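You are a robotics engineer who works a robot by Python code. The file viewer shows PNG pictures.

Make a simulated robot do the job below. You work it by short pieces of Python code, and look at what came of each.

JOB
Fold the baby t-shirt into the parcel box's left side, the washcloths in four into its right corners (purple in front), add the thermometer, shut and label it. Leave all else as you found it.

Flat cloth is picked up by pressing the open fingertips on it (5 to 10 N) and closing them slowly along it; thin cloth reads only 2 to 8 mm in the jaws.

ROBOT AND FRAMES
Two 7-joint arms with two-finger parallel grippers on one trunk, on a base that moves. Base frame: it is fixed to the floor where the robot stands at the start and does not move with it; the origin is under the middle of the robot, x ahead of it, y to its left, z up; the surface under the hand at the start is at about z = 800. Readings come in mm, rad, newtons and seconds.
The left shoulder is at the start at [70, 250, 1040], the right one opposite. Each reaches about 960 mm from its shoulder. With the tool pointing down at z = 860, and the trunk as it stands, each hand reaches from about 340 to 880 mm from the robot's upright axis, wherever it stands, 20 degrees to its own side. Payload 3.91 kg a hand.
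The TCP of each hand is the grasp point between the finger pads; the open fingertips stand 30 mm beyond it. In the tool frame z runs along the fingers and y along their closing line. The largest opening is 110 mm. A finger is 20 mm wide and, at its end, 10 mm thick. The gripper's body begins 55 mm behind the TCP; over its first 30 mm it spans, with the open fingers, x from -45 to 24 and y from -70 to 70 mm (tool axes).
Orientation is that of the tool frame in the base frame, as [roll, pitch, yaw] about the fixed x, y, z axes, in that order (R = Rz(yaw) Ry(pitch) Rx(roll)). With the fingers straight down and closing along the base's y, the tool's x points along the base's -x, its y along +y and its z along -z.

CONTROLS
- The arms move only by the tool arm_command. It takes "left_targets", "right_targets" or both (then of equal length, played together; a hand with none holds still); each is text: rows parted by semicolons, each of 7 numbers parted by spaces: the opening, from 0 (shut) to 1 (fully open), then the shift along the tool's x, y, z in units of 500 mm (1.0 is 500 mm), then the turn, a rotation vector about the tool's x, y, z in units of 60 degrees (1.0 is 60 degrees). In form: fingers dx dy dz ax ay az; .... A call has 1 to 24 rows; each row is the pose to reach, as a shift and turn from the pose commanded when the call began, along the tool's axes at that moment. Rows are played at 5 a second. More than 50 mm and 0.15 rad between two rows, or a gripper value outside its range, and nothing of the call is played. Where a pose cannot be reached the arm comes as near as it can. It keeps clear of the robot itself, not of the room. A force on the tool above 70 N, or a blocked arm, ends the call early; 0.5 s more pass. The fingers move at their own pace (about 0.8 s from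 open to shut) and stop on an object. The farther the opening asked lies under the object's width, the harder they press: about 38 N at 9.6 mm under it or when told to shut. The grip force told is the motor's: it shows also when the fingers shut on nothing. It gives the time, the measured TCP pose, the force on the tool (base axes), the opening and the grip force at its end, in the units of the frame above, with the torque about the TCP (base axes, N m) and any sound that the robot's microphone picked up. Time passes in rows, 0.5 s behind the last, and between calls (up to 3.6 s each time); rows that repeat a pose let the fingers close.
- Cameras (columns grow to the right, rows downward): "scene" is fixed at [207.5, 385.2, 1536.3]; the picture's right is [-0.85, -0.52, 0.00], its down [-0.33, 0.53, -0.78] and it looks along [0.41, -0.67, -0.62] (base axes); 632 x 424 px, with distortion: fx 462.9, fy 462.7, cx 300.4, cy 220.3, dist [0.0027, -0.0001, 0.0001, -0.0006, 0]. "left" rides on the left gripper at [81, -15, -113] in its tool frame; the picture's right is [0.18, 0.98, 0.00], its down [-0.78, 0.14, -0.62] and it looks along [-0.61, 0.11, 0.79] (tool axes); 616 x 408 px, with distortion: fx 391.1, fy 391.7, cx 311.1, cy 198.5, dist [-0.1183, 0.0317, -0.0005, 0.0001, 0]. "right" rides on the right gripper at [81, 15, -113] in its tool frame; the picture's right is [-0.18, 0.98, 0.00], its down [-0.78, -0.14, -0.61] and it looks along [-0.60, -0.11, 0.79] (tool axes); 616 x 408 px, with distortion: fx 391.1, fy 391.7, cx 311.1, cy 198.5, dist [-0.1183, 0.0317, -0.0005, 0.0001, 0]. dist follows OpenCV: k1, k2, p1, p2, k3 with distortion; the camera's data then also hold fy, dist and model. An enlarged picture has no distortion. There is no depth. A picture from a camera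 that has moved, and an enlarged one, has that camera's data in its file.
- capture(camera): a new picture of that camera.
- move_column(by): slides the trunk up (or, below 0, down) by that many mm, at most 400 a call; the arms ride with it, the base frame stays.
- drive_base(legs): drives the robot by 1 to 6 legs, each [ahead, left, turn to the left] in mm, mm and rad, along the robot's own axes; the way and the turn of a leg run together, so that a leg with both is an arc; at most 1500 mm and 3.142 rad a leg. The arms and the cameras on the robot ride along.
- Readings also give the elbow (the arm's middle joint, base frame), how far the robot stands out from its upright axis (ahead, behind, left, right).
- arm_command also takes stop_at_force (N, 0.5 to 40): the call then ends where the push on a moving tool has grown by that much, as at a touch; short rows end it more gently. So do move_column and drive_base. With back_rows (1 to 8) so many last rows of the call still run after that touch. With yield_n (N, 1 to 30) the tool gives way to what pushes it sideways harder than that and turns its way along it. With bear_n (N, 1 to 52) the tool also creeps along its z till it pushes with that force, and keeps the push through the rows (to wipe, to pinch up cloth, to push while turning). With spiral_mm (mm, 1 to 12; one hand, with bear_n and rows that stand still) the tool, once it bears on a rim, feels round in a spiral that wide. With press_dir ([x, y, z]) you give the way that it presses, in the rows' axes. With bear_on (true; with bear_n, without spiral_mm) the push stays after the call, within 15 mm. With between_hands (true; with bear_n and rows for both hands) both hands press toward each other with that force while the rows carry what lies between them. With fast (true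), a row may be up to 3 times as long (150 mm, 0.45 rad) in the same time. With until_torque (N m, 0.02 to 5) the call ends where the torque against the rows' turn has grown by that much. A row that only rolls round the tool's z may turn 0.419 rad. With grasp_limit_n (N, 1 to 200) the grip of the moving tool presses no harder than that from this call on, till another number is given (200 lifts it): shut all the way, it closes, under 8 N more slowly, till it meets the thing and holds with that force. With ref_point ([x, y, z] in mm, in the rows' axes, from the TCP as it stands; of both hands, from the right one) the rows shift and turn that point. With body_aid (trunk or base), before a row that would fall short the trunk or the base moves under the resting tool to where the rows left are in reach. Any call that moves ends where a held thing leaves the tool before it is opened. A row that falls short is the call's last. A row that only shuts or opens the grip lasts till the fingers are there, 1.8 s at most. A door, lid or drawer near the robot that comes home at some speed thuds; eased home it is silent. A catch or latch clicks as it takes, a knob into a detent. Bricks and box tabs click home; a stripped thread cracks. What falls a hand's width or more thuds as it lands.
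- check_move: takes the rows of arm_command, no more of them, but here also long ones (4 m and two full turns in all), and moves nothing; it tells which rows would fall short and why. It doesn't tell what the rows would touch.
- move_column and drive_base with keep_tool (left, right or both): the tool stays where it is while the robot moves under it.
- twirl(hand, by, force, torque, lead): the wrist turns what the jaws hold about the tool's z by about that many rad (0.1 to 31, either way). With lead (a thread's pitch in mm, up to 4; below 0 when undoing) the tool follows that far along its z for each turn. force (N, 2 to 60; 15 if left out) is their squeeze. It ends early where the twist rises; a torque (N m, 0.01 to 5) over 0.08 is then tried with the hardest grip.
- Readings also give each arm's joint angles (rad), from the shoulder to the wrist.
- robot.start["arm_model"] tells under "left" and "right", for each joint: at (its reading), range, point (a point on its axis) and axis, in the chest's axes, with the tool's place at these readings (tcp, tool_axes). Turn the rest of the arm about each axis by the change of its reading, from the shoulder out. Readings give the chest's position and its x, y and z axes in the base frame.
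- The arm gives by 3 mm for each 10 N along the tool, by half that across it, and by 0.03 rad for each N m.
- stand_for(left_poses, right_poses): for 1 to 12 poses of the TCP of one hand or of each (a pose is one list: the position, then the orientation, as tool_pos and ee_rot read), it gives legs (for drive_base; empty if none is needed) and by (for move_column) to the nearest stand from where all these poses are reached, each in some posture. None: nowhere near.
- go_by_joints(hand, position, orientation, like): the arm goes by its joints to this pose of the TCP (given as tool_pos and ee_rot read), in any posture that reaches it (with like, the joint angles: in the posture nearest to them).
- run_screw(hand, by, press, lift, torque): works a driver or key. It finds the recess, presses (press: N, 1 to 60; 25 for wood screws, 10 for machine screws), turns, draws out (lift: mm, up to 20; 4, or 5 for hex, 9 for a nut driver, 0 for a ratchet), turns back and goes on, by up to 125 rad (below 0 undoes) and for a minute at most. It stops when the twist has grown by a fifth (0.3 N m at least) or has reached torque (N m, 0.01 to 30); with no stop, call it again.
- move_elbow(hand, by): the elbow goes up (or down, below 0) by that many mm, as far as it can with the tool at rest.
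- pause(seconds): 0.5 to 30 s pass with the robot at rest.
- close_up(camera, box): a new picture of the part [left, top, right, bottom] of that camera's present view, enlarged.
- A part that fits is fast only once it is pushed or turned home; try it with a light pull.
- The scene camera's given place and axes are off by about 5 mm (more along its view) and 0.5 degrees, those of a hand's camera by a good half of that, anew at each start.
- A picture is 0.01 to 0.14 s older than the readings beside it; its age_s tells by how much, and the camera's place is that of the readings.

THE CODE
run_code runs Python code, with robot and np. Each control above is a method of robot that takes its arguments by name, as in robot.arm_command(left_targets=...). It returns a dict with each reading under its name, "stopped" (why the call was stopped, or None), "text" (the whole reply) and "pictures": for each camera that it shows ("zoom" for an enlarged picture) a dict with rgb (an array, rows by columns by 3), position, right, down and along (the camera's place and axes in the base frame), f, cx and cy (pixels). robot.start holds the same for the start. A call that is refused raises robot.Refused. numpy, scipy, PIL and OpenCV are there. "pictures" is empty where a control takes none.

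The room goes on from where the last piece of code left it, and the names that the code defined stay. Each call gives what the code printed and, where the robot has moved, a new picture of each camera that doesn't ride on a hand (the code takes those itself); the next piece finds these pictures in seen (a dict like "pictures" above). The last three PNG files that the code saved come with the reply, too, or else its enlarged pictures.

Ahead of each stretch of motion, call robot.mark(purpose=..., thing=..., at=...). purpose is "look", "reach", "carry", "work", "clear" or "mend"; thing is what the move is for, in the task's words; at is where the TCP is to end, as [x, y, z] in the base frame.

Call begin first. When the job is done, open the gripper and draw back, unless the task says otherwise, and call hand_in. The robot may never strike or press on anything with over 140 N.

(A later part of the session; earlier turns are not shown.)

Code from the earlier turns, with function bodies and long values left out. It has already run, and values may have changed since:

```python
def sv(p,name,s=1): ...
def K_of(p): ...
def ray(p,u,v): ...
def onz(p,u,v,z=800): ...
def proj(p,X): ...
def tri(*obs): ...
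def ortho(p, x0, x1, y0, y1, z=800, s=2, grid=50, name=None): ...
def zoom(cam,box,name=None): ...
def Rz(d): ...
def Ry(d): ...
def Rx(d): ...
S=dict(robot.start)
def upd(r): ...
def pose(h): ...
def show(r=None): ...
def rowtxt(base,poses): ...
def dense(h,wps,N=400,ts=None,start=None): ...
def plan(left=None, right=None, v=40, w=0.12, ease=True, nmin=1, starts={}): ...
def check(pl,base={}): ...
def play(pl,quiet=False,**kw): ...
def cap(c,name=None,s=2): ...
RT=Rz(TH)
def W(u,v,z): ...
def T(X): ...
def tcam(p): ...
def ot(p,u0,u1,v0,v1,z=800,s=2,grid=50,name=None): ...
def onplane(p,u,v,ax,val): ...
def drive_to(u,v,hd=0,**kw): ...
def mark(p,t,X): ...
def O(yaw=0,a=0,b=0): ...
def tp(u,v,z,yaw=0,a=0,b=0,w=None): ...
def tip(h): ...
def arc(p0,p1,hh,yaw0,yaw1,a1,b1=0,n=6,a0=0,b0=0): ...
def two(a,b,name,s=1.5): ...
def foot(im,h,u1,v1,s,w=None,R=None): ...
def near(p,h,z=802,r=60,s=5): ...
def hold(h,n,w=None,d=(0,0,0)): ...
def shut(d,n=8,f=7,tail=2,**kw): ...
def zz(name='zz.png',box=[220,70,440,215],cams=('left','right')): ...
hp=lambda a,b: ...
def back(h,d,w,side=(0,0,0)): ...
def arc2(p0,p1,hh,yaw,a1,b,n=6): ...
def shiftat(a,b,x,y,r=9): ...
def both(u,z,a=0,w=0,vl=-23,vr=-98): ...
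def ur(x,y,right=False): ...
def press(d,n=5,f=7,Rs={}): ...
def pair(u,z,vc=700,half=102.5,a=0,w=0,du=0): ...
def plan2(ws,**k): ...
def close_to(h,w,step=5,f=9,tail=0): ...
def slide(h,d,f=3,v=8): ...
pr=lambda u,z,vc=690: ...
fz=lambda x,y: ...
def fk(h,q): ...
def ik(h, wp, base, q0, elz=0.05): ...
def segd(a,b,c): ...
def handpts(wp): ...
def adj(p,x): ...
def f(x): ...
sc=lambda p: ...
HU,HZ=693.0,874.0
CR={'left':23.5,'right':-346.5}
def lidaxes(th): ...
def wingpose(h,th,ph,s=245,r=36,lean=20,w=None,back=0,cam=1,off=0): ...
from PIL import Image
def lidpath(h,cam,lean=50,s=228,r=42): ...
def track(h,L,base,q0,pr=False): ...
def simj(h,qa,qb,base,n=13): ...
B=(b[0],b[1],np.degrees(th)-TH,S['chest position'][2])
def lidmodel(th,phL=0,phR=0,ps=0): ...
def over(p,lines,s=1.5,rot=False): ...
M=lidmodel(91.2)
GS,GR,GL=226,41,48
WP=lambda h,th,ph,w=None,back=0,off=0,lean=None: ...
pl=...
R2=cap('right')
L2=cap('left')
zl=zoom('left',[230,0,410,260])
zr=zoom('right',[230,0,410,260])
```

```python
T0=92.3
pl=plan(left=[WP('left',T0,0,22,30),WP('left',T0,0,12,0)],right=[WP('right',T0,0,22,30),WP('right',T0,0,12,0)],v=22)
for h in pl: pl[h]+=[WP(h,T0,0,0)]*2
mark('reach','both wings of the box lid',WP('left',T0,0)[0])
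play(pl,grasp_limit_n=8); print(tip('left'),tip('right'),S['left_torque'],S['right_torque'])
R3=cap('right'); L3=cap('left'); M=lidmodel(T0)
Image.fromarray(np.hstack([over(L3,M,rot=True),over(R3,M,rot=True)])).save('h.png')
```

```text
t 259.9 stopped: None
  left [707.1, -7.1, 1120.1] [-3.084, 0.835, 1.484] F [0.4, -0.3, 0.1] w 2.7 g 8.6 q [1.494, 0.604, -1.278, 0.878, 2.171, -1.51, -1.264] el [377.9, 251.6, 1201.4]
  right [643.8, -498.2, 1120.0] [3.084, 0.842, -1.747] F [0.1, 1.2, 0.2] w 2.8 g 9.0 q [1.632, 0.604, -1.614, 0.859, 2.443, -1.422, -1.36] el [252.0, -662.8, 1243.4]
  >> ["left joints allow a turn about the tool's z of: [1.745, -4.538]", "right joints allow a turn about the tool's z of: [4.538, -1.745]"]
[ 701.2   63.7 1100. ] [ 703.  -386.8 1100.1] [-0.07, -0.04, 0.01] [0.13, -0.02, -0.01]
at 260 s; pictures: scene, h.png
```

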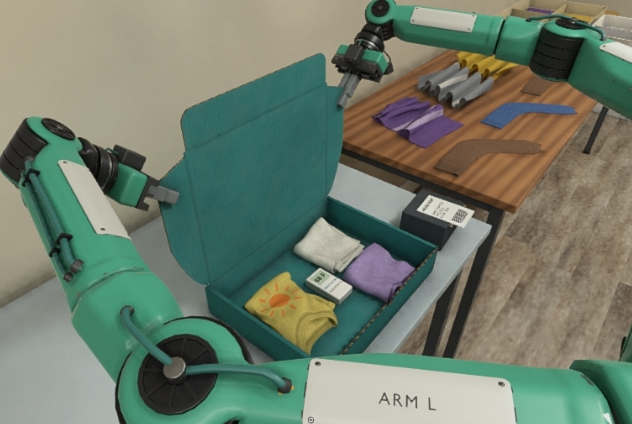

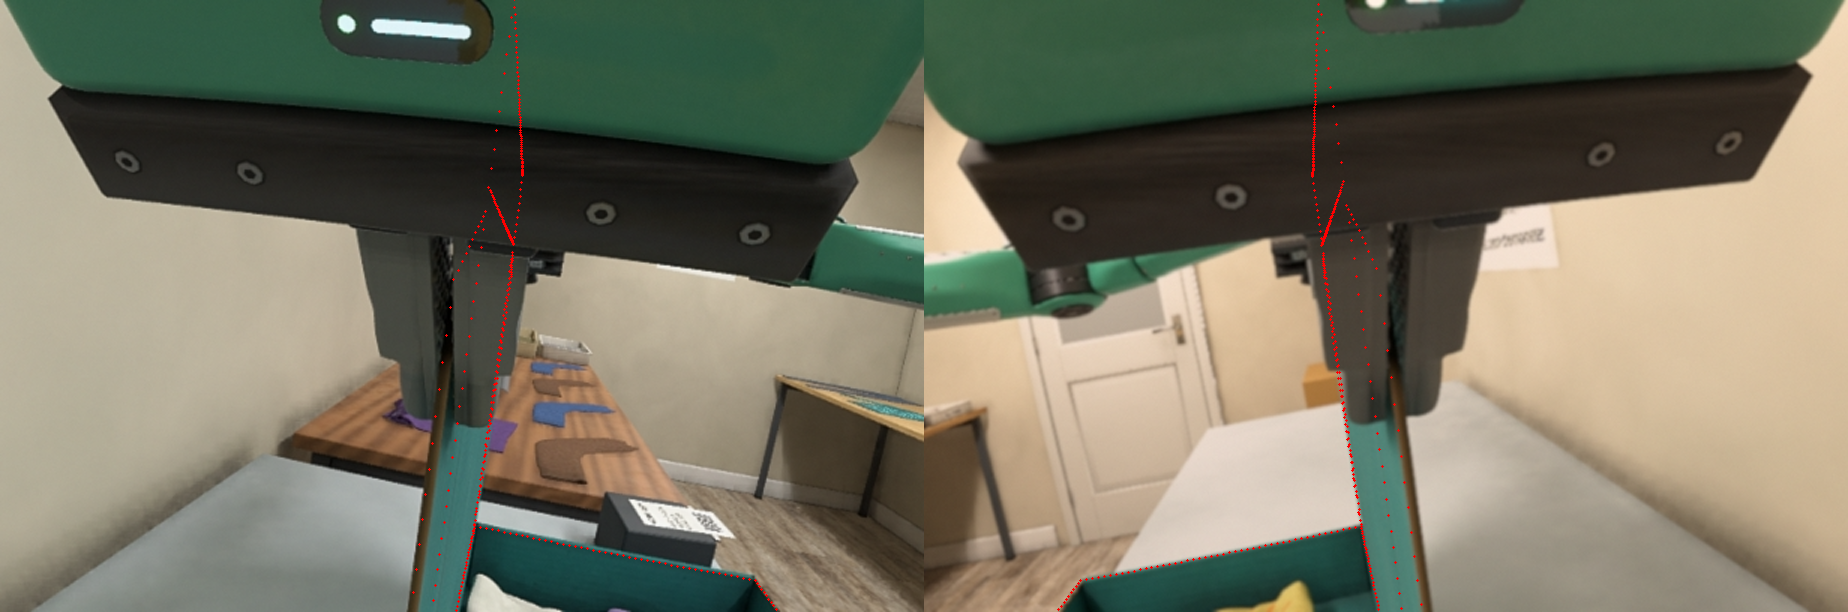

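```python
phs=np.linspace(0,98,15)[1:]
pl=plan(left=[WP('left',T0,p,0) for p in phs],right=[WP('right',T0,p,0) for p in phs],v=20,w=0.095)
r=check(pl)
if 'every row is in reach' in r['text']:
    mark('work','fold the lid wings inward',WP('left',T0,98)[0])
    play(pl); print(tip('left'),tip('right'),S['left_torque'],S['right_torque'])
    R4=cap('right'); L4=cap('left'); M=lidmodel(T0,98,98)
    Image.fromarray(np.hstack([over(L4,M,rot=True),over(R4,M,rot=True)])).save('h.png')
    Image.fromarray(over(sc(cap('scene')),M,2)).save('s.png')
```

```text
20 rows; check: every row is in reach
t 264.2 stopped: None
  left [636.7, -69.4, 1122.4] [3.135, 0.797, -3.132] F [1.0, 6.0, -1.7] w 2.7 g 8.8 q [1.7, 0.675, -1.641, 1.805, 0.892, -1.354, 1.368] el [364.2, 279.6, 1260.3]
  right [588.7, -420.8, 1123.3] [-3.134, 0.8, 2.866] F [-1.0, -5.1, -0.4] w 2.9 g 9.9 q [2.047, 0.578, -2.103, 1.803, 1.049, -1.094, 1.562] el [225.6, -650.8, 1366.9]
  >> ["left joints allow a turn about the tool's z of: [4.712, -2.967]", "right joints allow a turn about the tool's z of: [2.967, -4.712]"]
[ 661.5   18.2 1101.4] [ 660.2 -343.  1102.4] [0.06, 0.06, 0.11] [-0.11, 0.03, -0.14]
at 264 s; pictures: scene, h.png, s.png
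```

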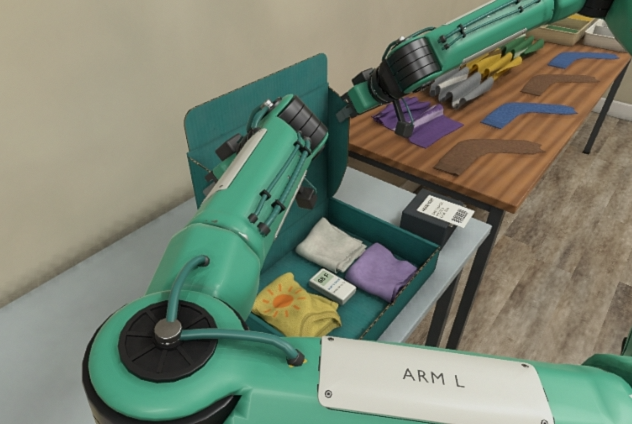

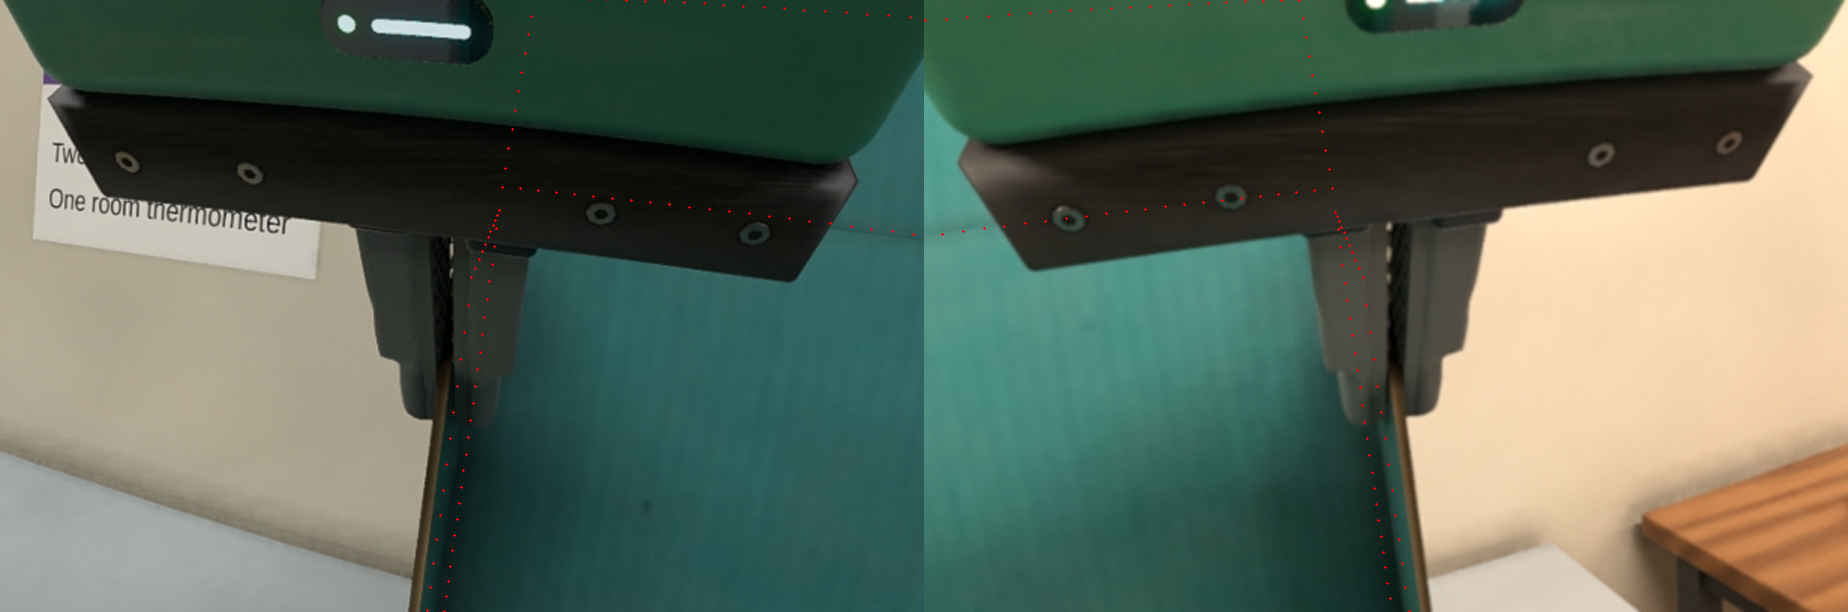

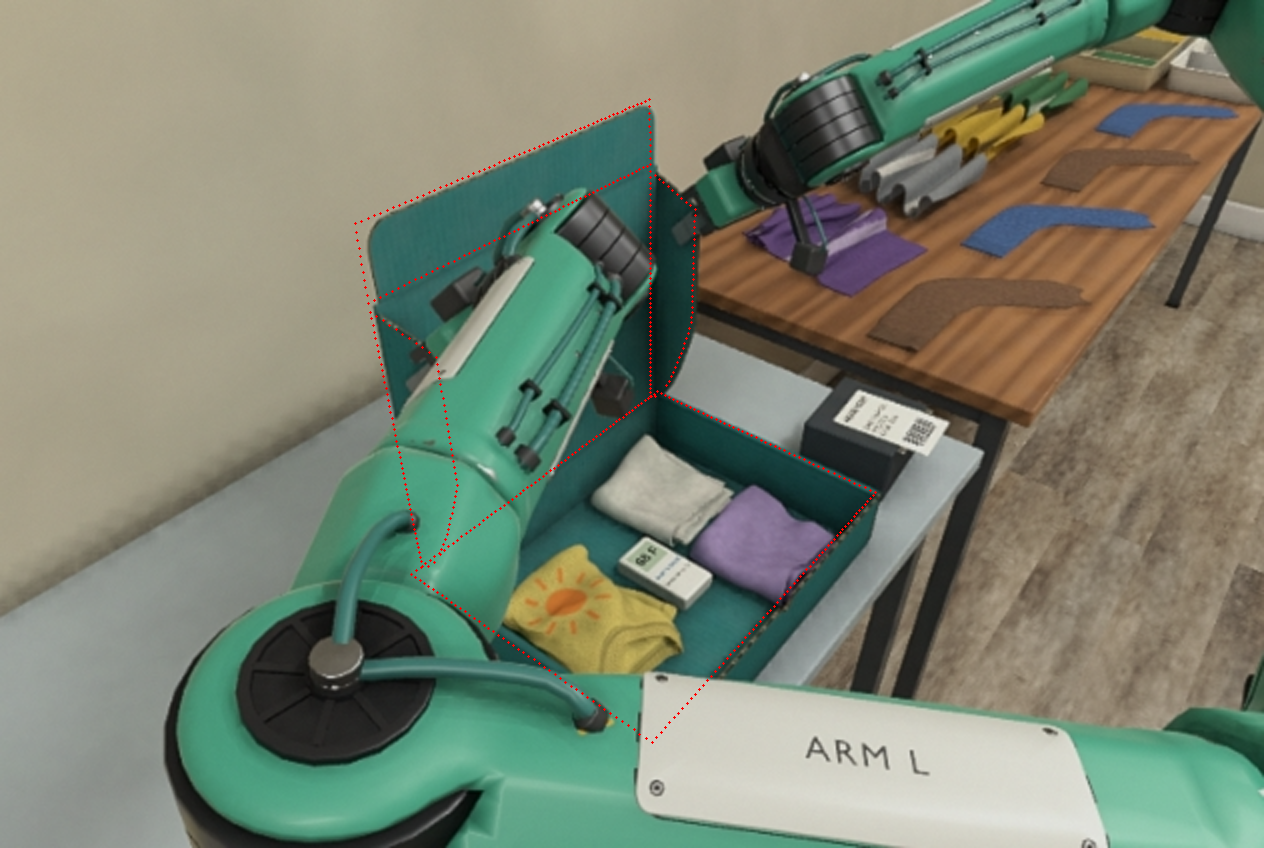

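```python
r=upd(robot.pause(seconds=1.0)); print(r['text'][:1200])
def crease(h,th,key='_wrist_force'):
    a,n=lidaxes(th); F=RT.T@np.array(S[h+key]); Tq=RT.T@np.array(S[h+'_torque']); p=T(S[h+'_tool_pos'])
    c=np.array([HU,CR[h],HZ]); M=Tq+np.cross((p-c)/1000,F)
    return round(float(M@a),3), round(float(M[1]),3), np.round(F,1)
print([crease(h,T0) for h in('left','right')])
z=zoom('left',[395,215,600,400]); Image.fromarray(z['rgb'][::-1,::-1]).save('z.png')
```

```text
t: 265.3
left_tool_pos: [636.6, -69.3, 1122.4]
left_ee_rot: [3.135, 0.797, -3.134]
left_wrist_force: [0.9, 5.6, -1.8]
left_mean force: [1.11, 5.51, -1.26]
left_torque: [0.03, 0.01, 0.19]
left_width: 2.7
left_grasp_force: 9.2
left_joint angles: [1.7, 0.675, -1.641, 1.806, 0.89, -1.354, 1.368]
left_elbow: [364.2, 279.6, 1260.3]
right_tool_pos: [588.6, -420.7, 1123.3]
right_ee_rot: [-3.133, 0.804, 2.866]
right_wrist_force: [-1.4, -5.0, -0.9]
right_mean force: [-1.16, -5.47, -1.03]
right_torque: [-0.05, 0.07, -0.17]
right_width: 2.9
right_grasp_force: 10.1
right_joint angles: [2.046, 0.578, -2.103, 1.803, 1.049, -1.094, 1.562]
right_elbow: [225.6, -650.8, 1366.9]
trunk travel left (down, up): [-656.0, 284.0]
robot x, y, heading: [-90.0, -151.3, -0.134]
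stands out: [739.0, 290.0, 556.0, 537.0]
chest position: [-85.8, -151.8, 1219.8]
chest axes: [[0.9908, -0.135, -0.0046], [0.135, 0.9908, -0.0001], [0.0046, -0.0005, 1.0]]
[(-0.163, -0.043, array([ 0.2,  5.7, -1.8])), (0.162, -0.168, array([-0.7, -5.1, -0.9]))]
at 265 s; pictures: scene, z.png
```

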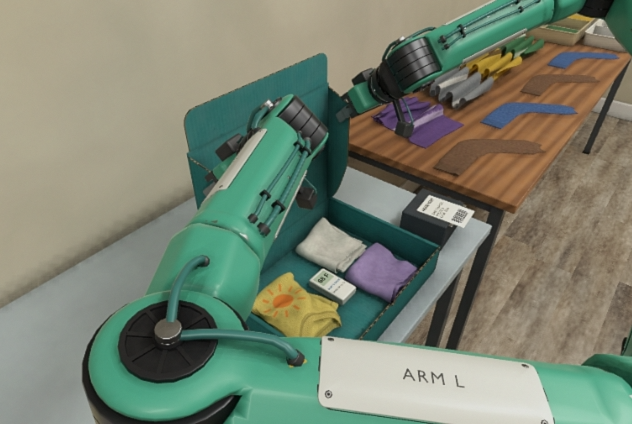

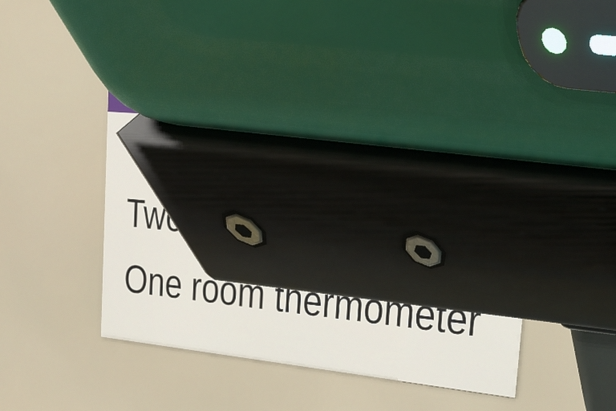

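```python
ths=np.linspace(T0,46,13)[1:]; pp=np.linspace(98,95,13)[1:]
pl=plan(left=[WP('left',t,p,0) for t,p in zip(ths,pp)],right=[WP('right',t,p,0) for t,p in zip(ths,pp)],v=13,w=0.06)
r=check(pl)
if 'every row is in reach' in r['text']:
    mark('work','lower the box lid, wings inside the walls',WP('left',46,95)[0])
    play(pl); print(tip('left'),tip('right'),S['left_torque'],S['right_torque']); print([crease(h,46) for h in('left','right')])
    R5=cap('right'); L5=cap('left'); M=lidmodel(46,95,95)
    Image.fromarray(np.hstack([over(L5,M,rot=True),over(R5,M,rot=True)])).save('h.png')
    Image.fromarray(over(sc(cap('scene')),M,2)).save('s.png')
```

```text
18 rows; check: every row is in reach
t 269.2 stopped: None
  left [472.7, -44.0, 1010.8] [-1.015, 1.494, -1.078] F [-0.4, 6.5, 3.9] w 3.0 g 8.6 q [1.321, 0.766, -2.026, 2.262, -0.562, -1.719, 1.974] el [335.2, 309.3, 1138.7]
  right [425.8, -401.1, 1008.5] [1.116, 1.495, 0.92] F [-0.2, -7.3, 1.8] w 2.9 g 10.4 q [1.407, 0.723, -2.126, 2.257, -0.515, -1.749, 2.046] el [212.2, -698.5, 1159.0]
  >> ["left joints allow a turn about the tool's z of: [5.411, -2.793]", "right joints allow a turn about the tool's z of: [2.793, -5.411]"]
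[ 504.3   20.7 1012. ] [ 504.8 -343.5 1009.5] [-0.02, -0.23, 0.35] [0.04, -0.27, -0.34]
[(-0.144, 0.451, array([-1.3,  6.4,  3.9])), (0.155, 0.233, array([ 0.8, -7.3,  1.8]))]
at 269 s; pictures: scene, h.png, s.png
```

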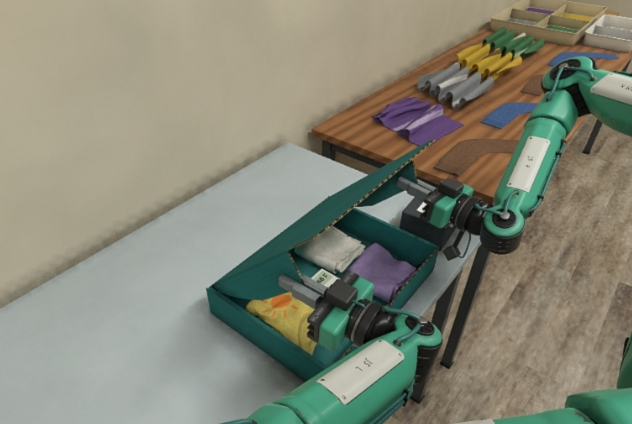

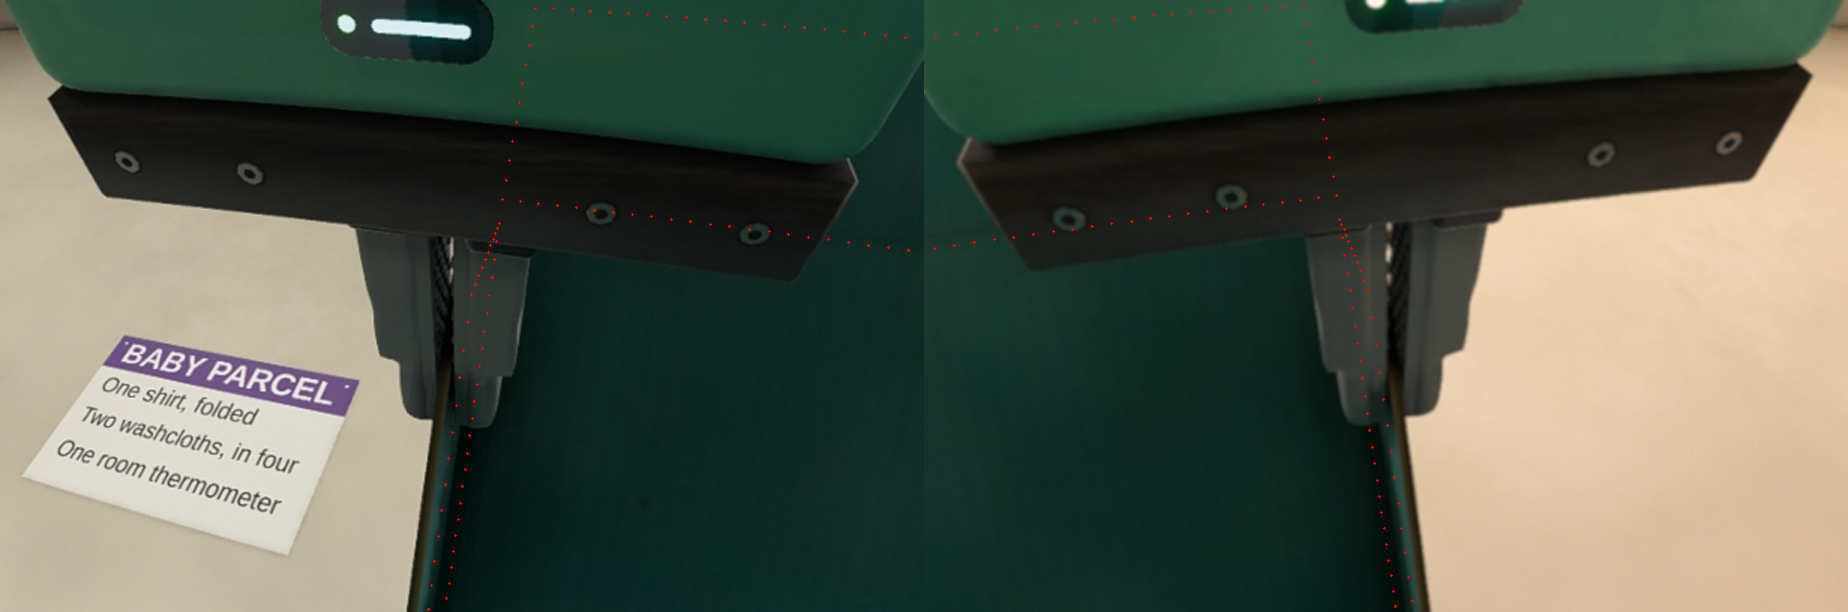

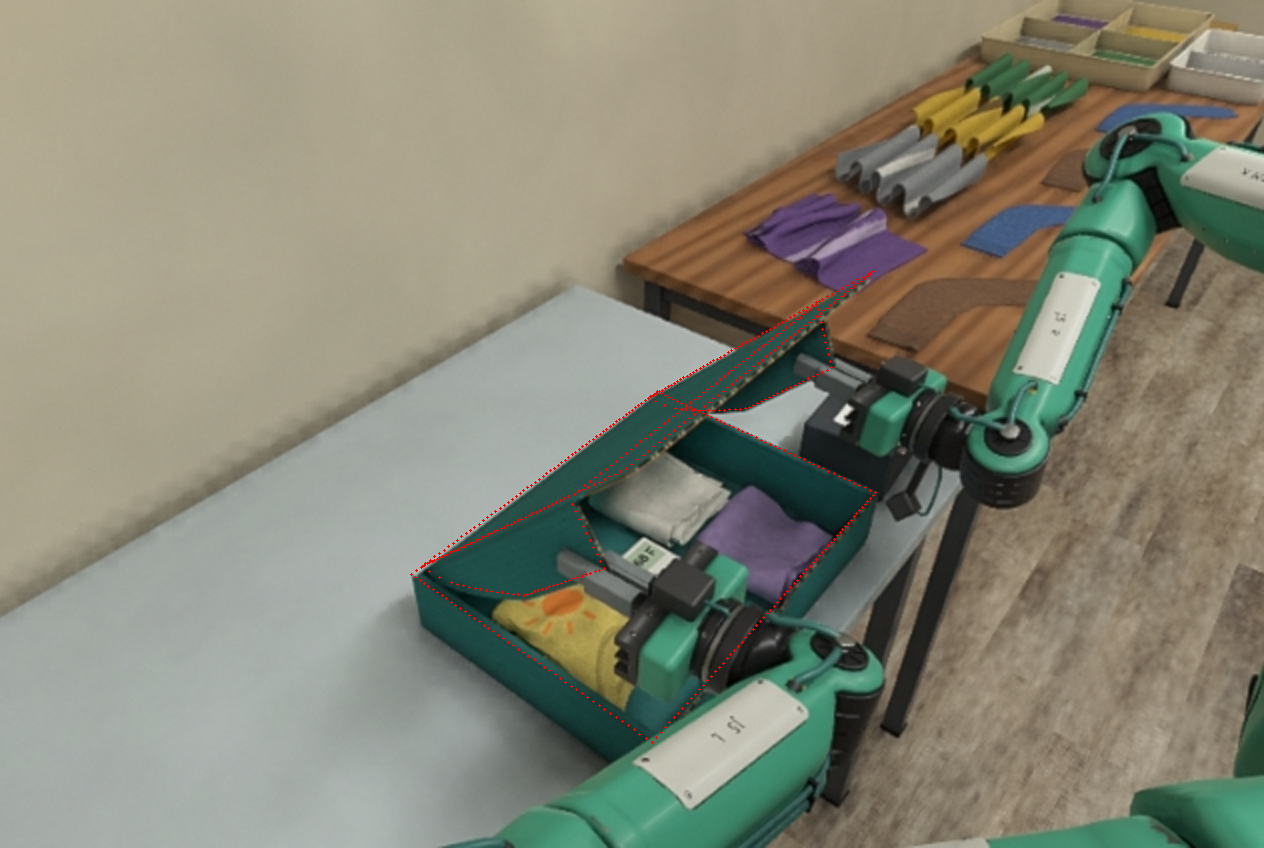

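```python
z1=zoom('scene',[195,255,300,325],'z1.png'); z2=zoom('scene',[325,150,445,230],'z2.png')
r=upd(robot.pause(seconds=1.0)); print([crease(h,46,'_mean force') for h in('left','right')],S['left_torque'],S['right_torque'])
```

```text
[(-0.167, 0.365, array([-1. ,  7.1,  3.3])), (0.124, -0.042, array([ 0., -7.,  1.]))] [0.01, -0.22, 0.41] [0.06, -0.28, -0.35]
at 270 s; pictures: scene, z1.png, z2.png
```

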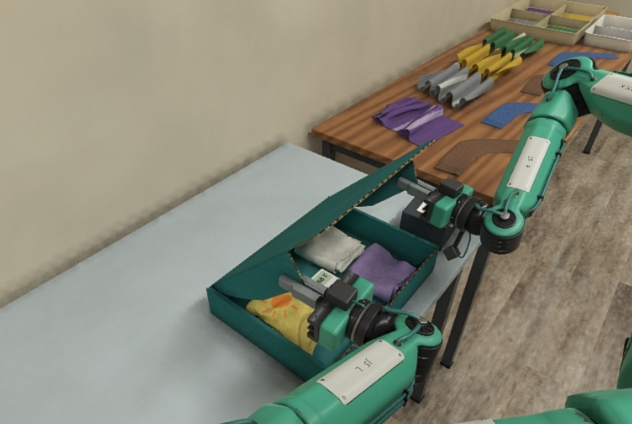

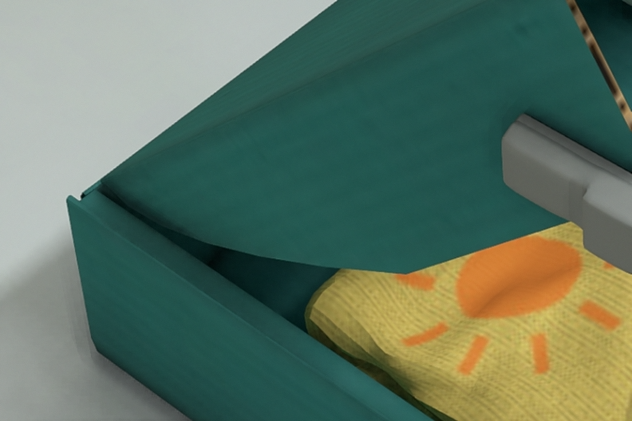

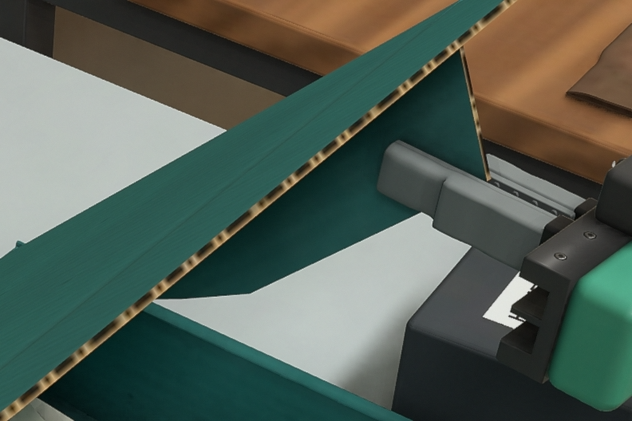

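```python
mark('clear','right wing of the box lid',S['right_tool_pos'])
pl={'left':[WP('left',46,95,0)]*3,'right':[WP('right',46,95,w) for w in(20,40,50)]}
pl={h:[(pose(h)[0],pose(h)[1],x[2]) for x in pl[h]] for h in pl}
play(pl,grasp_limit_n=200); print(tip('left'),tip('right'),S['left_torque'],S['right_torque']); print([crease(h,46) for h in('left','right')])
R6=cap('right'); L6=cap('left'); M=lidmodel(46,95,95)
Image.fromarray(np.hstack([over(L6,M,rot=True),over(R6,lidmodel(46,95,84),rot=True)])).save('h.png')
z2=zoom('scene',[325,150,445,230],'z2.png')
```

```text
t 272.0 stopped: None
  left [474.2, -44.5, 1009.9] [-0.954, 1.502, -1.03] F [0.3, 2.4, 2.4] w 2.2 g 38.4 q [1.323, 0.768, -2.032, 2.262, -0.567, -1.709, 1.969] el [337.3, 310.6, 1139.5]
  right [427.8, -400.4, 1007.5] [1.095, 1.504, 0.909] F [-0.2, 0.5, 0.5] w 50.3 g 0.0 q [1.407, 0.724, -2.128, 2.255, -0.518, -1.737, 2.04] el [208.5, -699.5, 1161.1]
  >> ["left joints allow a turn about the tool's z of: [5.411, -2.793]", "right joints allow a turn about the tool's z of: [2.793, -5.411]"]
[ 505.9   20.  1011.1] [ 506.7 -342.3 1008.4] [0.15, -0.22, 0.12] [0.02, 0.02, -0.01]
[(-0.178, 0.32, array([-0. ,  2.4,  2.4])), (-0.05, 0.095, array([-0.3,  0.5,  0.5]))]
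at 272 s; pictures: scene, h.png, z2.png
```

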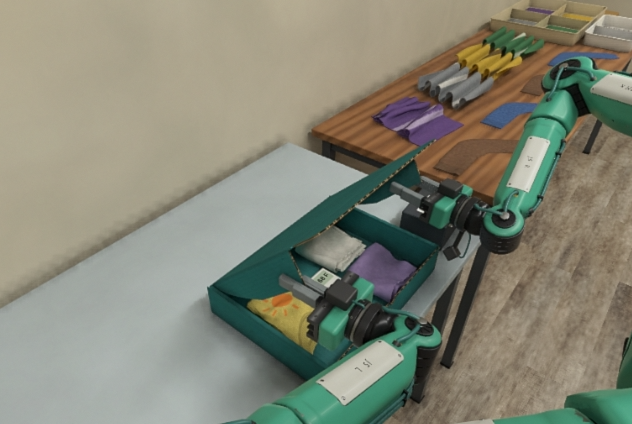

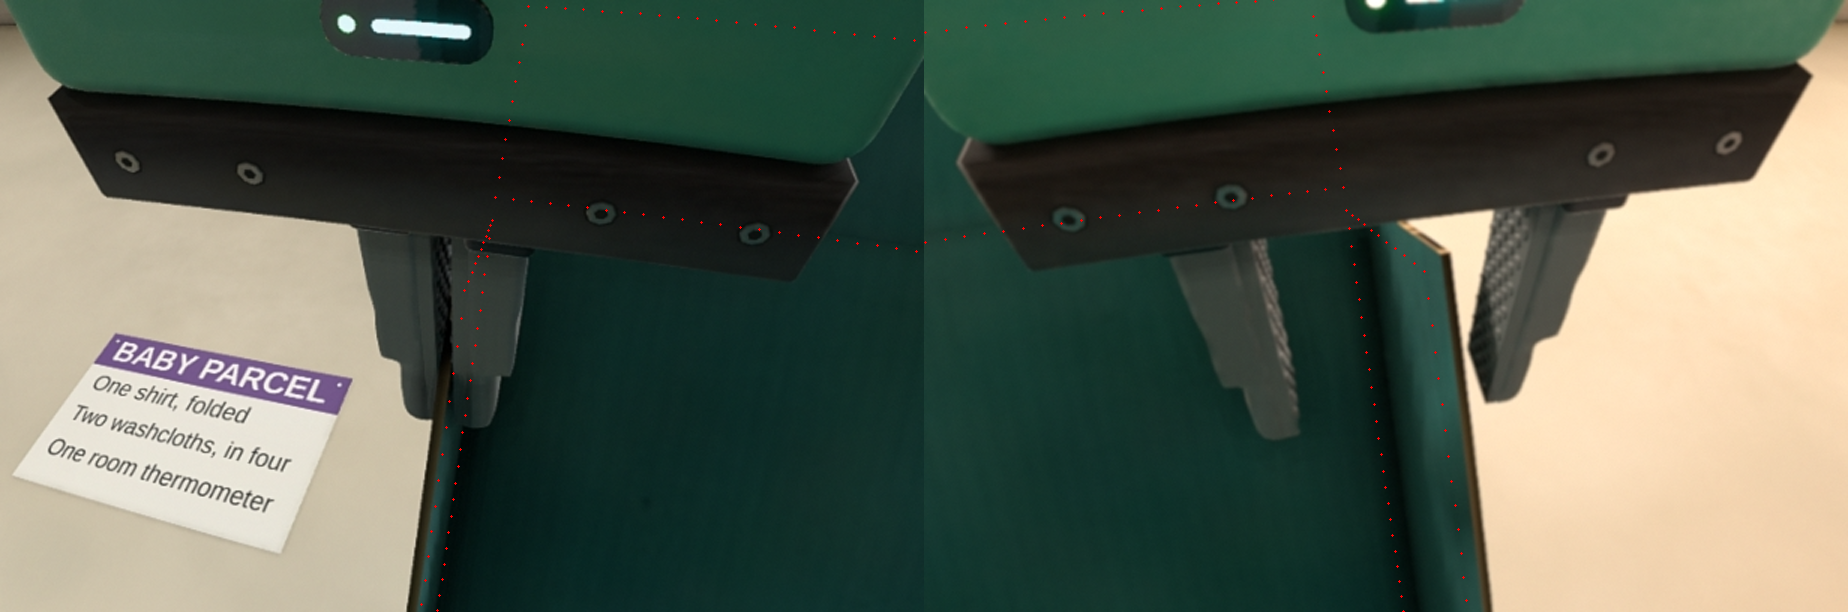

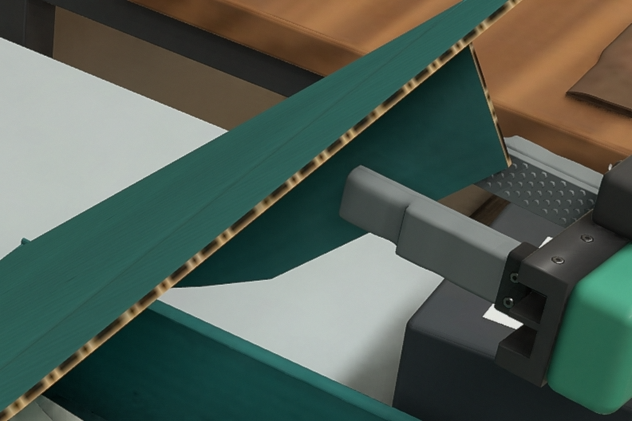

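```python
def RV(be,ro=0):
    b=np.radians(be); r=np.radians(ro); z=np.array([np.cos(b),0,-np.sin(b)]); x0=np.array([-np.sin(b),0,-np.cos(b)])
    x=x0*np.cos(r)+np.array([0,-1.,0])*np.sin(r); return np.stack([x,np.cross(z,x),z],1)
def tv(u,v,z,be,ro,w=None):
    R=RT@RV(be,ro); return (W(u,v,z)-30*R[:,2],R,None if w is None else w/110)
def vpose(th,ps,be,d=57.4,rc=46,v=-150,gap=0,hu=None,hz=None):
    a,n=lidaxes(th); p=np.radians(ps); fd=a*np.cos(p)+n*np.sin(p); fn=a*np.sin(p)-n*np.cos(p)
    C=np.array([HU if hu is None else hu,v,HZ if hz is None else hz])+291*a+rc*fd+(6.8+gap)*fn
    b=np.radians(be); z=np.array([np.cos(b),0,-np.sin(b)]); e=np.array([np.sin(b),0,np.cos(b)])
    t=C+5*z+(d/2+5)*e
    return tv(*t,be,90,d)
TH1=46.5
wps=[tv(452,-344,1008,8,0,50),tv(410,-325,1050,35,20,52),tv(398,-260,1145,62,55,55),tv(455,-180,1182,80,85,57.4),vpose(TH1,0,84.5,gap=14)]
pl=plan(right=wps,v=38,w=0.13)
r=check(pl)
a,n=lidaxes(TH1)
def lidclear(wp,th,ps=0):
    # min distance of finger/body sample points to lid, flap and right wing
    p,R,g=wp; w=g*110; L=[]
    for x in(-10,10):
        for sy in(-1,1):
            for y,z in((w/2,30),(w/2+10,30),(w/2,0),(w/2+15,0),(w/2+15,-30),(w/2,-30)): L.append((x,sy*y,z))
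    for x in(-24,24):
        for y in(-70,-35,0,35,70): L+=[(x,y,-55),(x,y,-105)]
    for y in(-25,25): L+=[(-45,y,-55),(-45,y,-100)]
    for x in(60,112):
        for y in(-8,38): L+=[(x,y,-100),(x,y,-150)]
    X=np.array([T(p+R@np.array(l,float)) for l in L])
    a,n=lidaxes(th); q=np.radians(ps); fd=a*np.cos(q)+n*np.sin(q); H0=np.array([HU,0,HZ]); P=[]
    for v in np.arange(-349,24,6):
        P+=[H0+[0,v,0]+a*s for s in np.arange(150,292,6)]+[H0+[0,v,0]+a*291+fd*s for s in np.arange(0,67,6)]
    for s in np.arange(130,283,5):
        P+=[H0+[0,-349-0.12*r,0]+a*s+n*r for r in np.arange(0,65,4) if s<283-0.36*r]
    from scipy.spatial import cKDTree
    return cKDTree(np.array(P)).query(X)[0].min()
print([round(lidclear(x,TH1)) for x in pl['right']])
B=(B[0],B[1],B[2],1220)
L=[x for x in pl['right'][::2]]+[vpose(TH1,p,84.5) for p in(0,50,104)]+[vpose(t,104,t+38) for t in(35,25,15,9)]+[tv(420,-150,876,80,90)]
_=track('right',L,B,S['right_joint angles'],pr=True)
```

```text
21 rows; check: right hand would fall short: row 4, 5, 6, 7, 8, 9, 10, 11, 12, 13, 14, 15, 16, 17 (row 4: joint 4 at its end (1 is at the shoulder); short by 7.0 mm and 0.052 rad; another posture of the arm reaches the last pose; with body_aid the robot looks for a place from which the rows are in reach)
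[11, 16, 27, 36, 46, 56, 63, 52, 40, 26, 20, 25, 33, 39, 43, 48, 54, 48, 26, 14, 14]
[ 1.3  0.8 -2.   2.3 -0.5 -1.7  1.9] 0.0 elbow [ 278. -682. 1135.] wrist [ 272. -334. 1009.]
[ 1.4  0.8 -2.   2.5 -0.3 -1.7  1.8] 0.0 elbow [ 268. -698. 1157.] wrist [ 228. -345. 1054.]
[ 1.4  0.8 -1.9  2.5  0.  -1.7  1.6] 26.4 elbow [ 279. -689. 1165.] wrist [ 240. -326. 1101.]
[ 1.6  0.8 -1.7  2.5  0.6 -1.7  1.4] 29.0 elbow [ 298. -674. 1213.] wrist [ 259. -307. 1179.]
[ 1.7  0.8 -1.6  2.5  0.9 -1.6  1.1] 13.7 elbow [ 295. -676. 1247.] wrist [ 261. -307. 1237.]
[ 1.7  0.7 -1.5  2.4  1.1 -1.6  0.9] 0.0 elbow [ 304. -661. 1275.] wrist [ 268. -293. 1290.]
[ 1.8  0.6 -1.4  2.3  1.4 -1.7  0.7] 0.0 elbow [ 323. -630. 1299.] wrist [ 293. -262. 1337.]
[ 1.8  0.6 -1.4  2.1  1.6 -1.7  0.4] 0.0 elbow [ 336. -601. 1315.] wrist [ 329. -235. 1370.]
[ 1.9  0.4 -1.4  1.9  1.7 -1.7  0.1] 0.0 elbow [ 352. -561. 1327.] wrist [ 387. -198. 1394.]
[ 1.8  0.3 -1.5  1.7  1.7 -1.7 -0.2] 0.0 elbow [ 369. -520. 1321.] wrist [ 452. -164. 1382.]
[ 1.8  0.3 -1.5  1.6  1.7 -1.7 -0.3] 0.0 elbow [ 378. -501. 1305.] wrist [ 489. -150. 1350.]
[ 1.8  0.3 -1.5  1.6  1.7 -1.6 -0.2] 0.0 elbow [ 378. -504. 1301.] wrist [ 479. -150. 1340.]
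[ 1.7  0.3 -1.5  1.7  1.6 -1.6 -0.2] 0.0 elbow [ 379. -511. 1284.] wrist [ 459. -150. 1306.]
[ 1.7  0.3 -1.6  1.7  1.6 -1.6 -0.2] 0.0 elbow [ 383. -509. 1264.] wrist [ 475. -150. 1267.]
[ 1.6  0.3 -1.6  1.9  1.3 -1.5  0. ] 0.0 elbow [ 382. -519. 1238.] wrist [ 401. -150. 1216.]
[ 1.6  0.3 -1.7  2.   1.  -1.5  0.2] 0.0 elbow [ 383. -515. 1210.] wrist [ 346. -150. 1160.]
[ 1.5  0.3 -1.9  2.1  0.7 -1.6  0.3] 0.0 elbow [ 384. -502. 1178.] wrist [ 302. -150. 1095.]
[ 1.4  0.2 -1.9  2.1  0.5 -1.6  0.4] 0.0 elbow [ 384. -490. 1157.] wrist [ 281. -150. 1053.]
[ 1.5  0.3 -1.8  1.9  1.2 -1.4  0.1] 0.0 elbow [ 382. -511. 1177.] wrist [ 382. -150. 1093.]
at 272 s; pictures: scene
```

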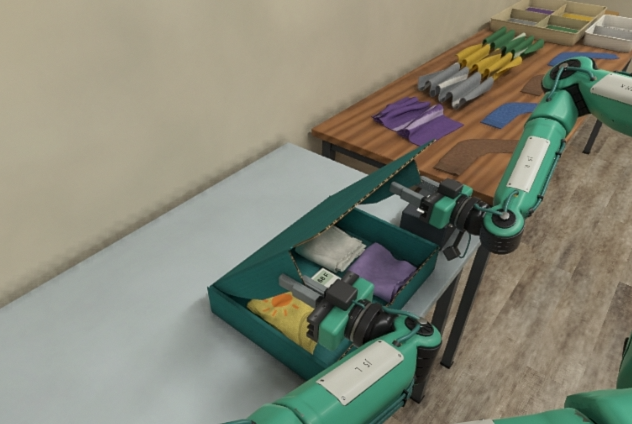

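```python
wps=[tv(476,-346,982,8,0,50),tv(478,-412,988,24,10,44),tv(492,-440,1080,55,45,48),tv(488,-385,1172,78,80,55),tv(484,-240,1170,84,90,57.4),vpose(TH1,0,84.5,gap=14)]
pl=plan(right=wps,v=36,w=0.13)
r=check(pl)
print([round(lidclear(x,TH1)) for x in pl['right']])
print([np.round(T(x[0]+30*x[1][:,2])).astype(int).tolist() for x in pl['right']])
```

```text
24 rows; check: every row is in reach
[12, 17, 24, 13, 26, 32, 38, 44, 45, 43, 40, 48, 52, 47, 42, 40, 33, 32, 33, 33, 30, 19, 15, 14]
[[495, -343, 998], [477, -346, 983], [475, -361, 981], [477, -396, 985], [478, -414, 990], [480, -422, 999], [482, -428, 1013], [485, -433, 1030], [488, -437, 1047], [491, -439, 1065], [492, -440, 1082], [493, -436, 1101], [492, -429, 1123], [491, -419, 1144], [490, -406, 1162], [488, -391, 1171], [487, -364, 1172], [486, -328, 1171], [484, -291, 1171], [484, -255, 1170], [487, -219, 1167], [496, -187, 1153], [505, -162, 1138], [510, -150, 1131]]
at 272 s; pictures: scene
```

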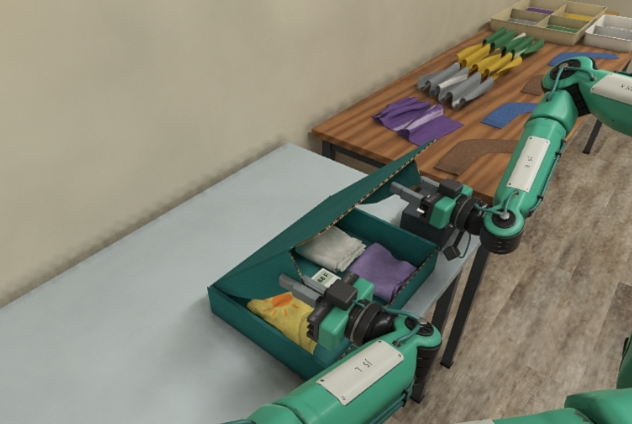

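```python
wps=[tv(470,-346,978,8,0,50),tv(472,-412,982,23,10,44),tv(492,-440,1080,55,45,48),tv(488,-385,1172,78,80,55),tv(484,-240,1170,84,90,57.4),vpose(TH1,0,84.5,gap=14)]
pl=plan(right=wps,v=34,w=0.14)
r=check(pl); print([round(lidclear(x,TH1)) for x in pl['right']])
if 'every row is in reach' in r['text']:
    mark('reach','tuck flap of the box lid',wps[-1][0])
    play(pl); print(tip('left'),tip('right'),T(wps[-1][0]+30*wps[-1][1][:,2]))
    R7=cap('right'); L7=cap('left'); M=lidmodel(TH1,95,83)
    Image.fromarray(np.hstack([over(L7,M,rot=True),over(R7,M,rot=True)])).save('h.png')
    Image.fromarray(over(sc(cap('scene')),M,2)).save('s.png')
```

```text
24 rows; check: every row is in reach
[11, 20, 30, 20, 30, 34, 38, 44, 46, 42, 41, 52, 50, 45, 41, 36, 32, 32, 33, 33, 28, 19, 15, 14]
t 277.9 stopped: None
  left [473.9, -44.4, 1009.4] [-0.905, 1.503, -0.984] F [-1.0, -0.8, 2.9] w 2.2 g 37.8 q [1.325, 0.768, -2.033, 2.262, -0.571, -1.707, 1.965] el [334.3, 310.5, 1135.8]
  right [483.9, -215.9, 1161.3] [-3.049, -0.004, -1.706] F [1.1, -0.3, 0.6] w 57.7 g 0.1 q [2.107, 0.236, -1.92, 1.595, 2.002, -1.342, -0.337] el [272.8, -525.0, 1414.9]
  >> ["right joints allow a turn about the tool's z of: [3.84, -2.618]"]
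[ 505.6   20.  1010.7] [ 510.9 -150.5 1131.4] [ 510.1 -150.  1131. ]
at 278 s; pictures: scene, h.png, s.png
```

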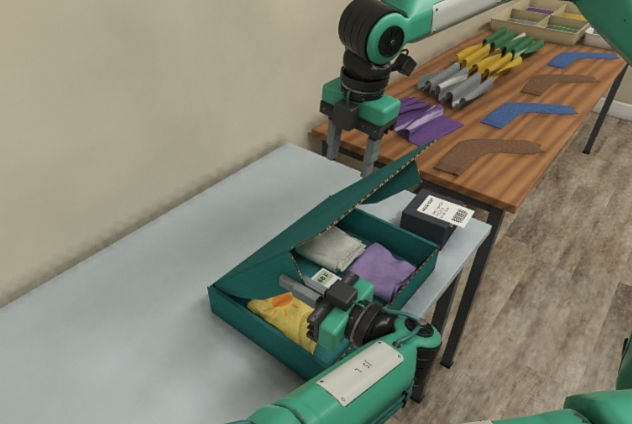

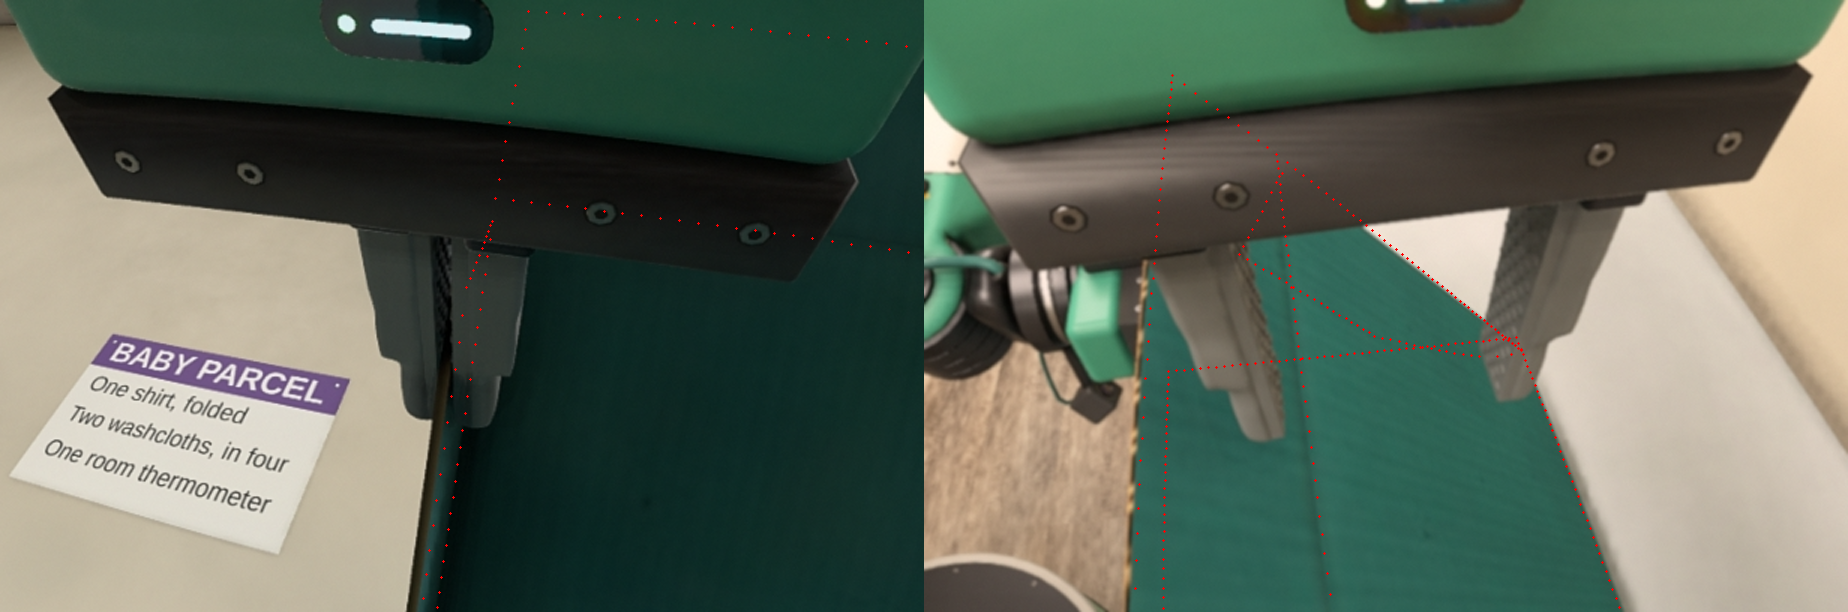

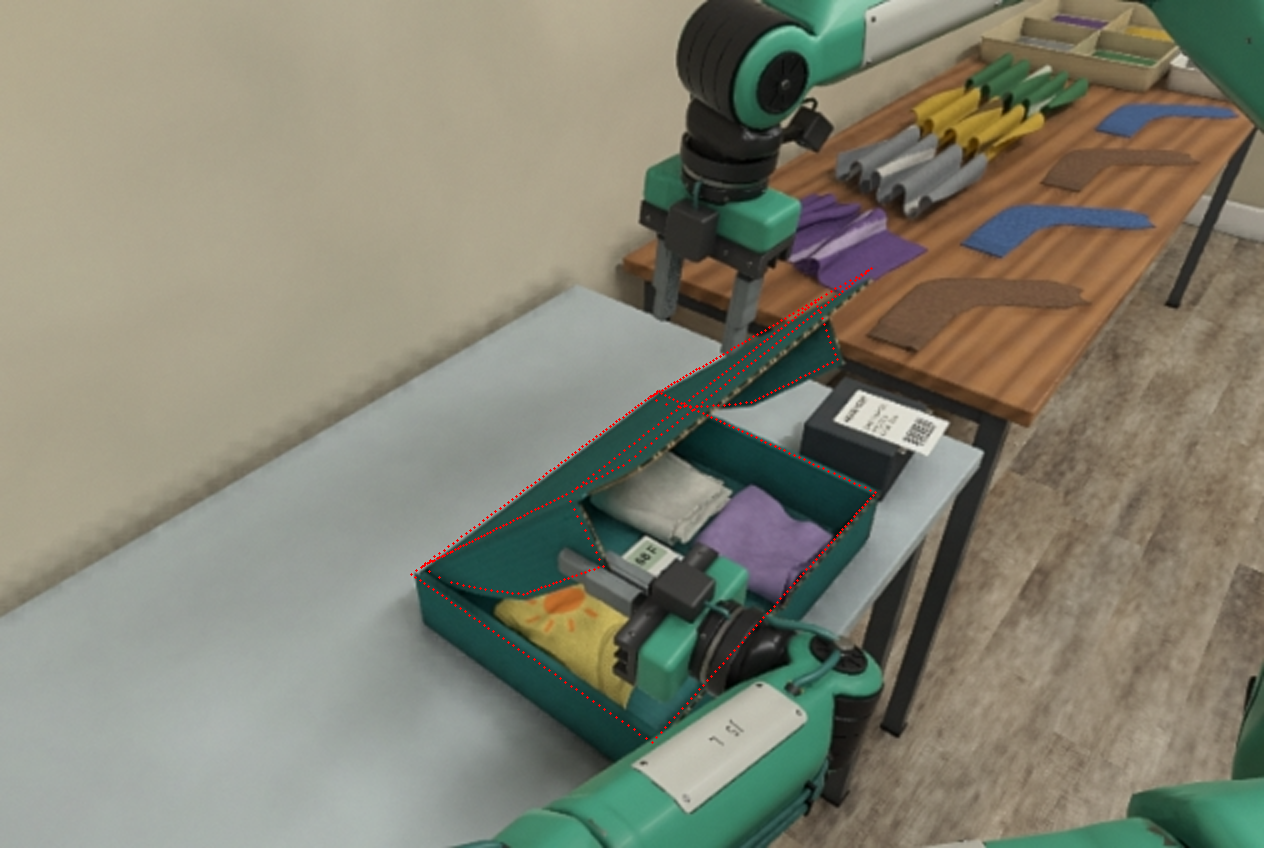

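```python
TH1=46.0
wps=[vpose(TH1,p,84,d=59) for p in np.linspace(0,100,11)]
pl=plan(right=wps,v=7,w=0.1)
pl['right']+=[wps[-1]]*2
r=check(pl)
mark('work','fold the tuck flap down',wps[-1][0])
play(pl); print(tip('left'),tip('right'),T(wps[-1][0]+30*wps[-1][1][:,2]))
print('F right',RT.T@np.array(S['right_mean force']),S['right_torque'],'left',RT.T@np.array(S['left_wrist_force']),S['left_torque'])
R8=cap('right'); L8=cap('left'); M=lidmodel(TH1,95,83,100)
Image.fromarray(np.hstack([over(L8,M,rot=True),over(R8,M,rot=True)])).save('h.png')
Image.fromarray(over(sc(cap('scene')),M,2)).save('s.png')
```

```text
18 rows; check: every row is in reach
t 281.6 stopped: None
  left [475.6, -43.7, 1010.0] [-1.018, 1.509, -1.089] F [2.6, -0.6, -4.4] w 2.2 g 38.6 q [1.325, 0.768, -2.028, 2.262, -0.555, -1.705, 1.963] el [334.4, 310.7, 1141.4]
  right [465.1, -212.6, 1081.4] [-3.048, 0.006, -1.706] F [-3.0, 0.8, 6.6] w 59.4 g 1.3 q [2.032, 0.23, -1.997, 1.705, 1.901, -1.201, -0.234] el [288.3, -530.6, 1388.1]
  >> ["right joints allow a turn about the tool's z of: [3.665, -2.793]"]
[ 507.1   21.1 1011. ] [ 491.8 -149.4 1051.5] [ 493.1 -150.  1048.7]
F right [-3.8  0.   7.2] [0.05, 0.25, 0.01] left [ 2.7 -0.3 -4.4] [0.24, 0.07, 0.1]
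at 282 s; pictures: scene, h.png, s.png
```

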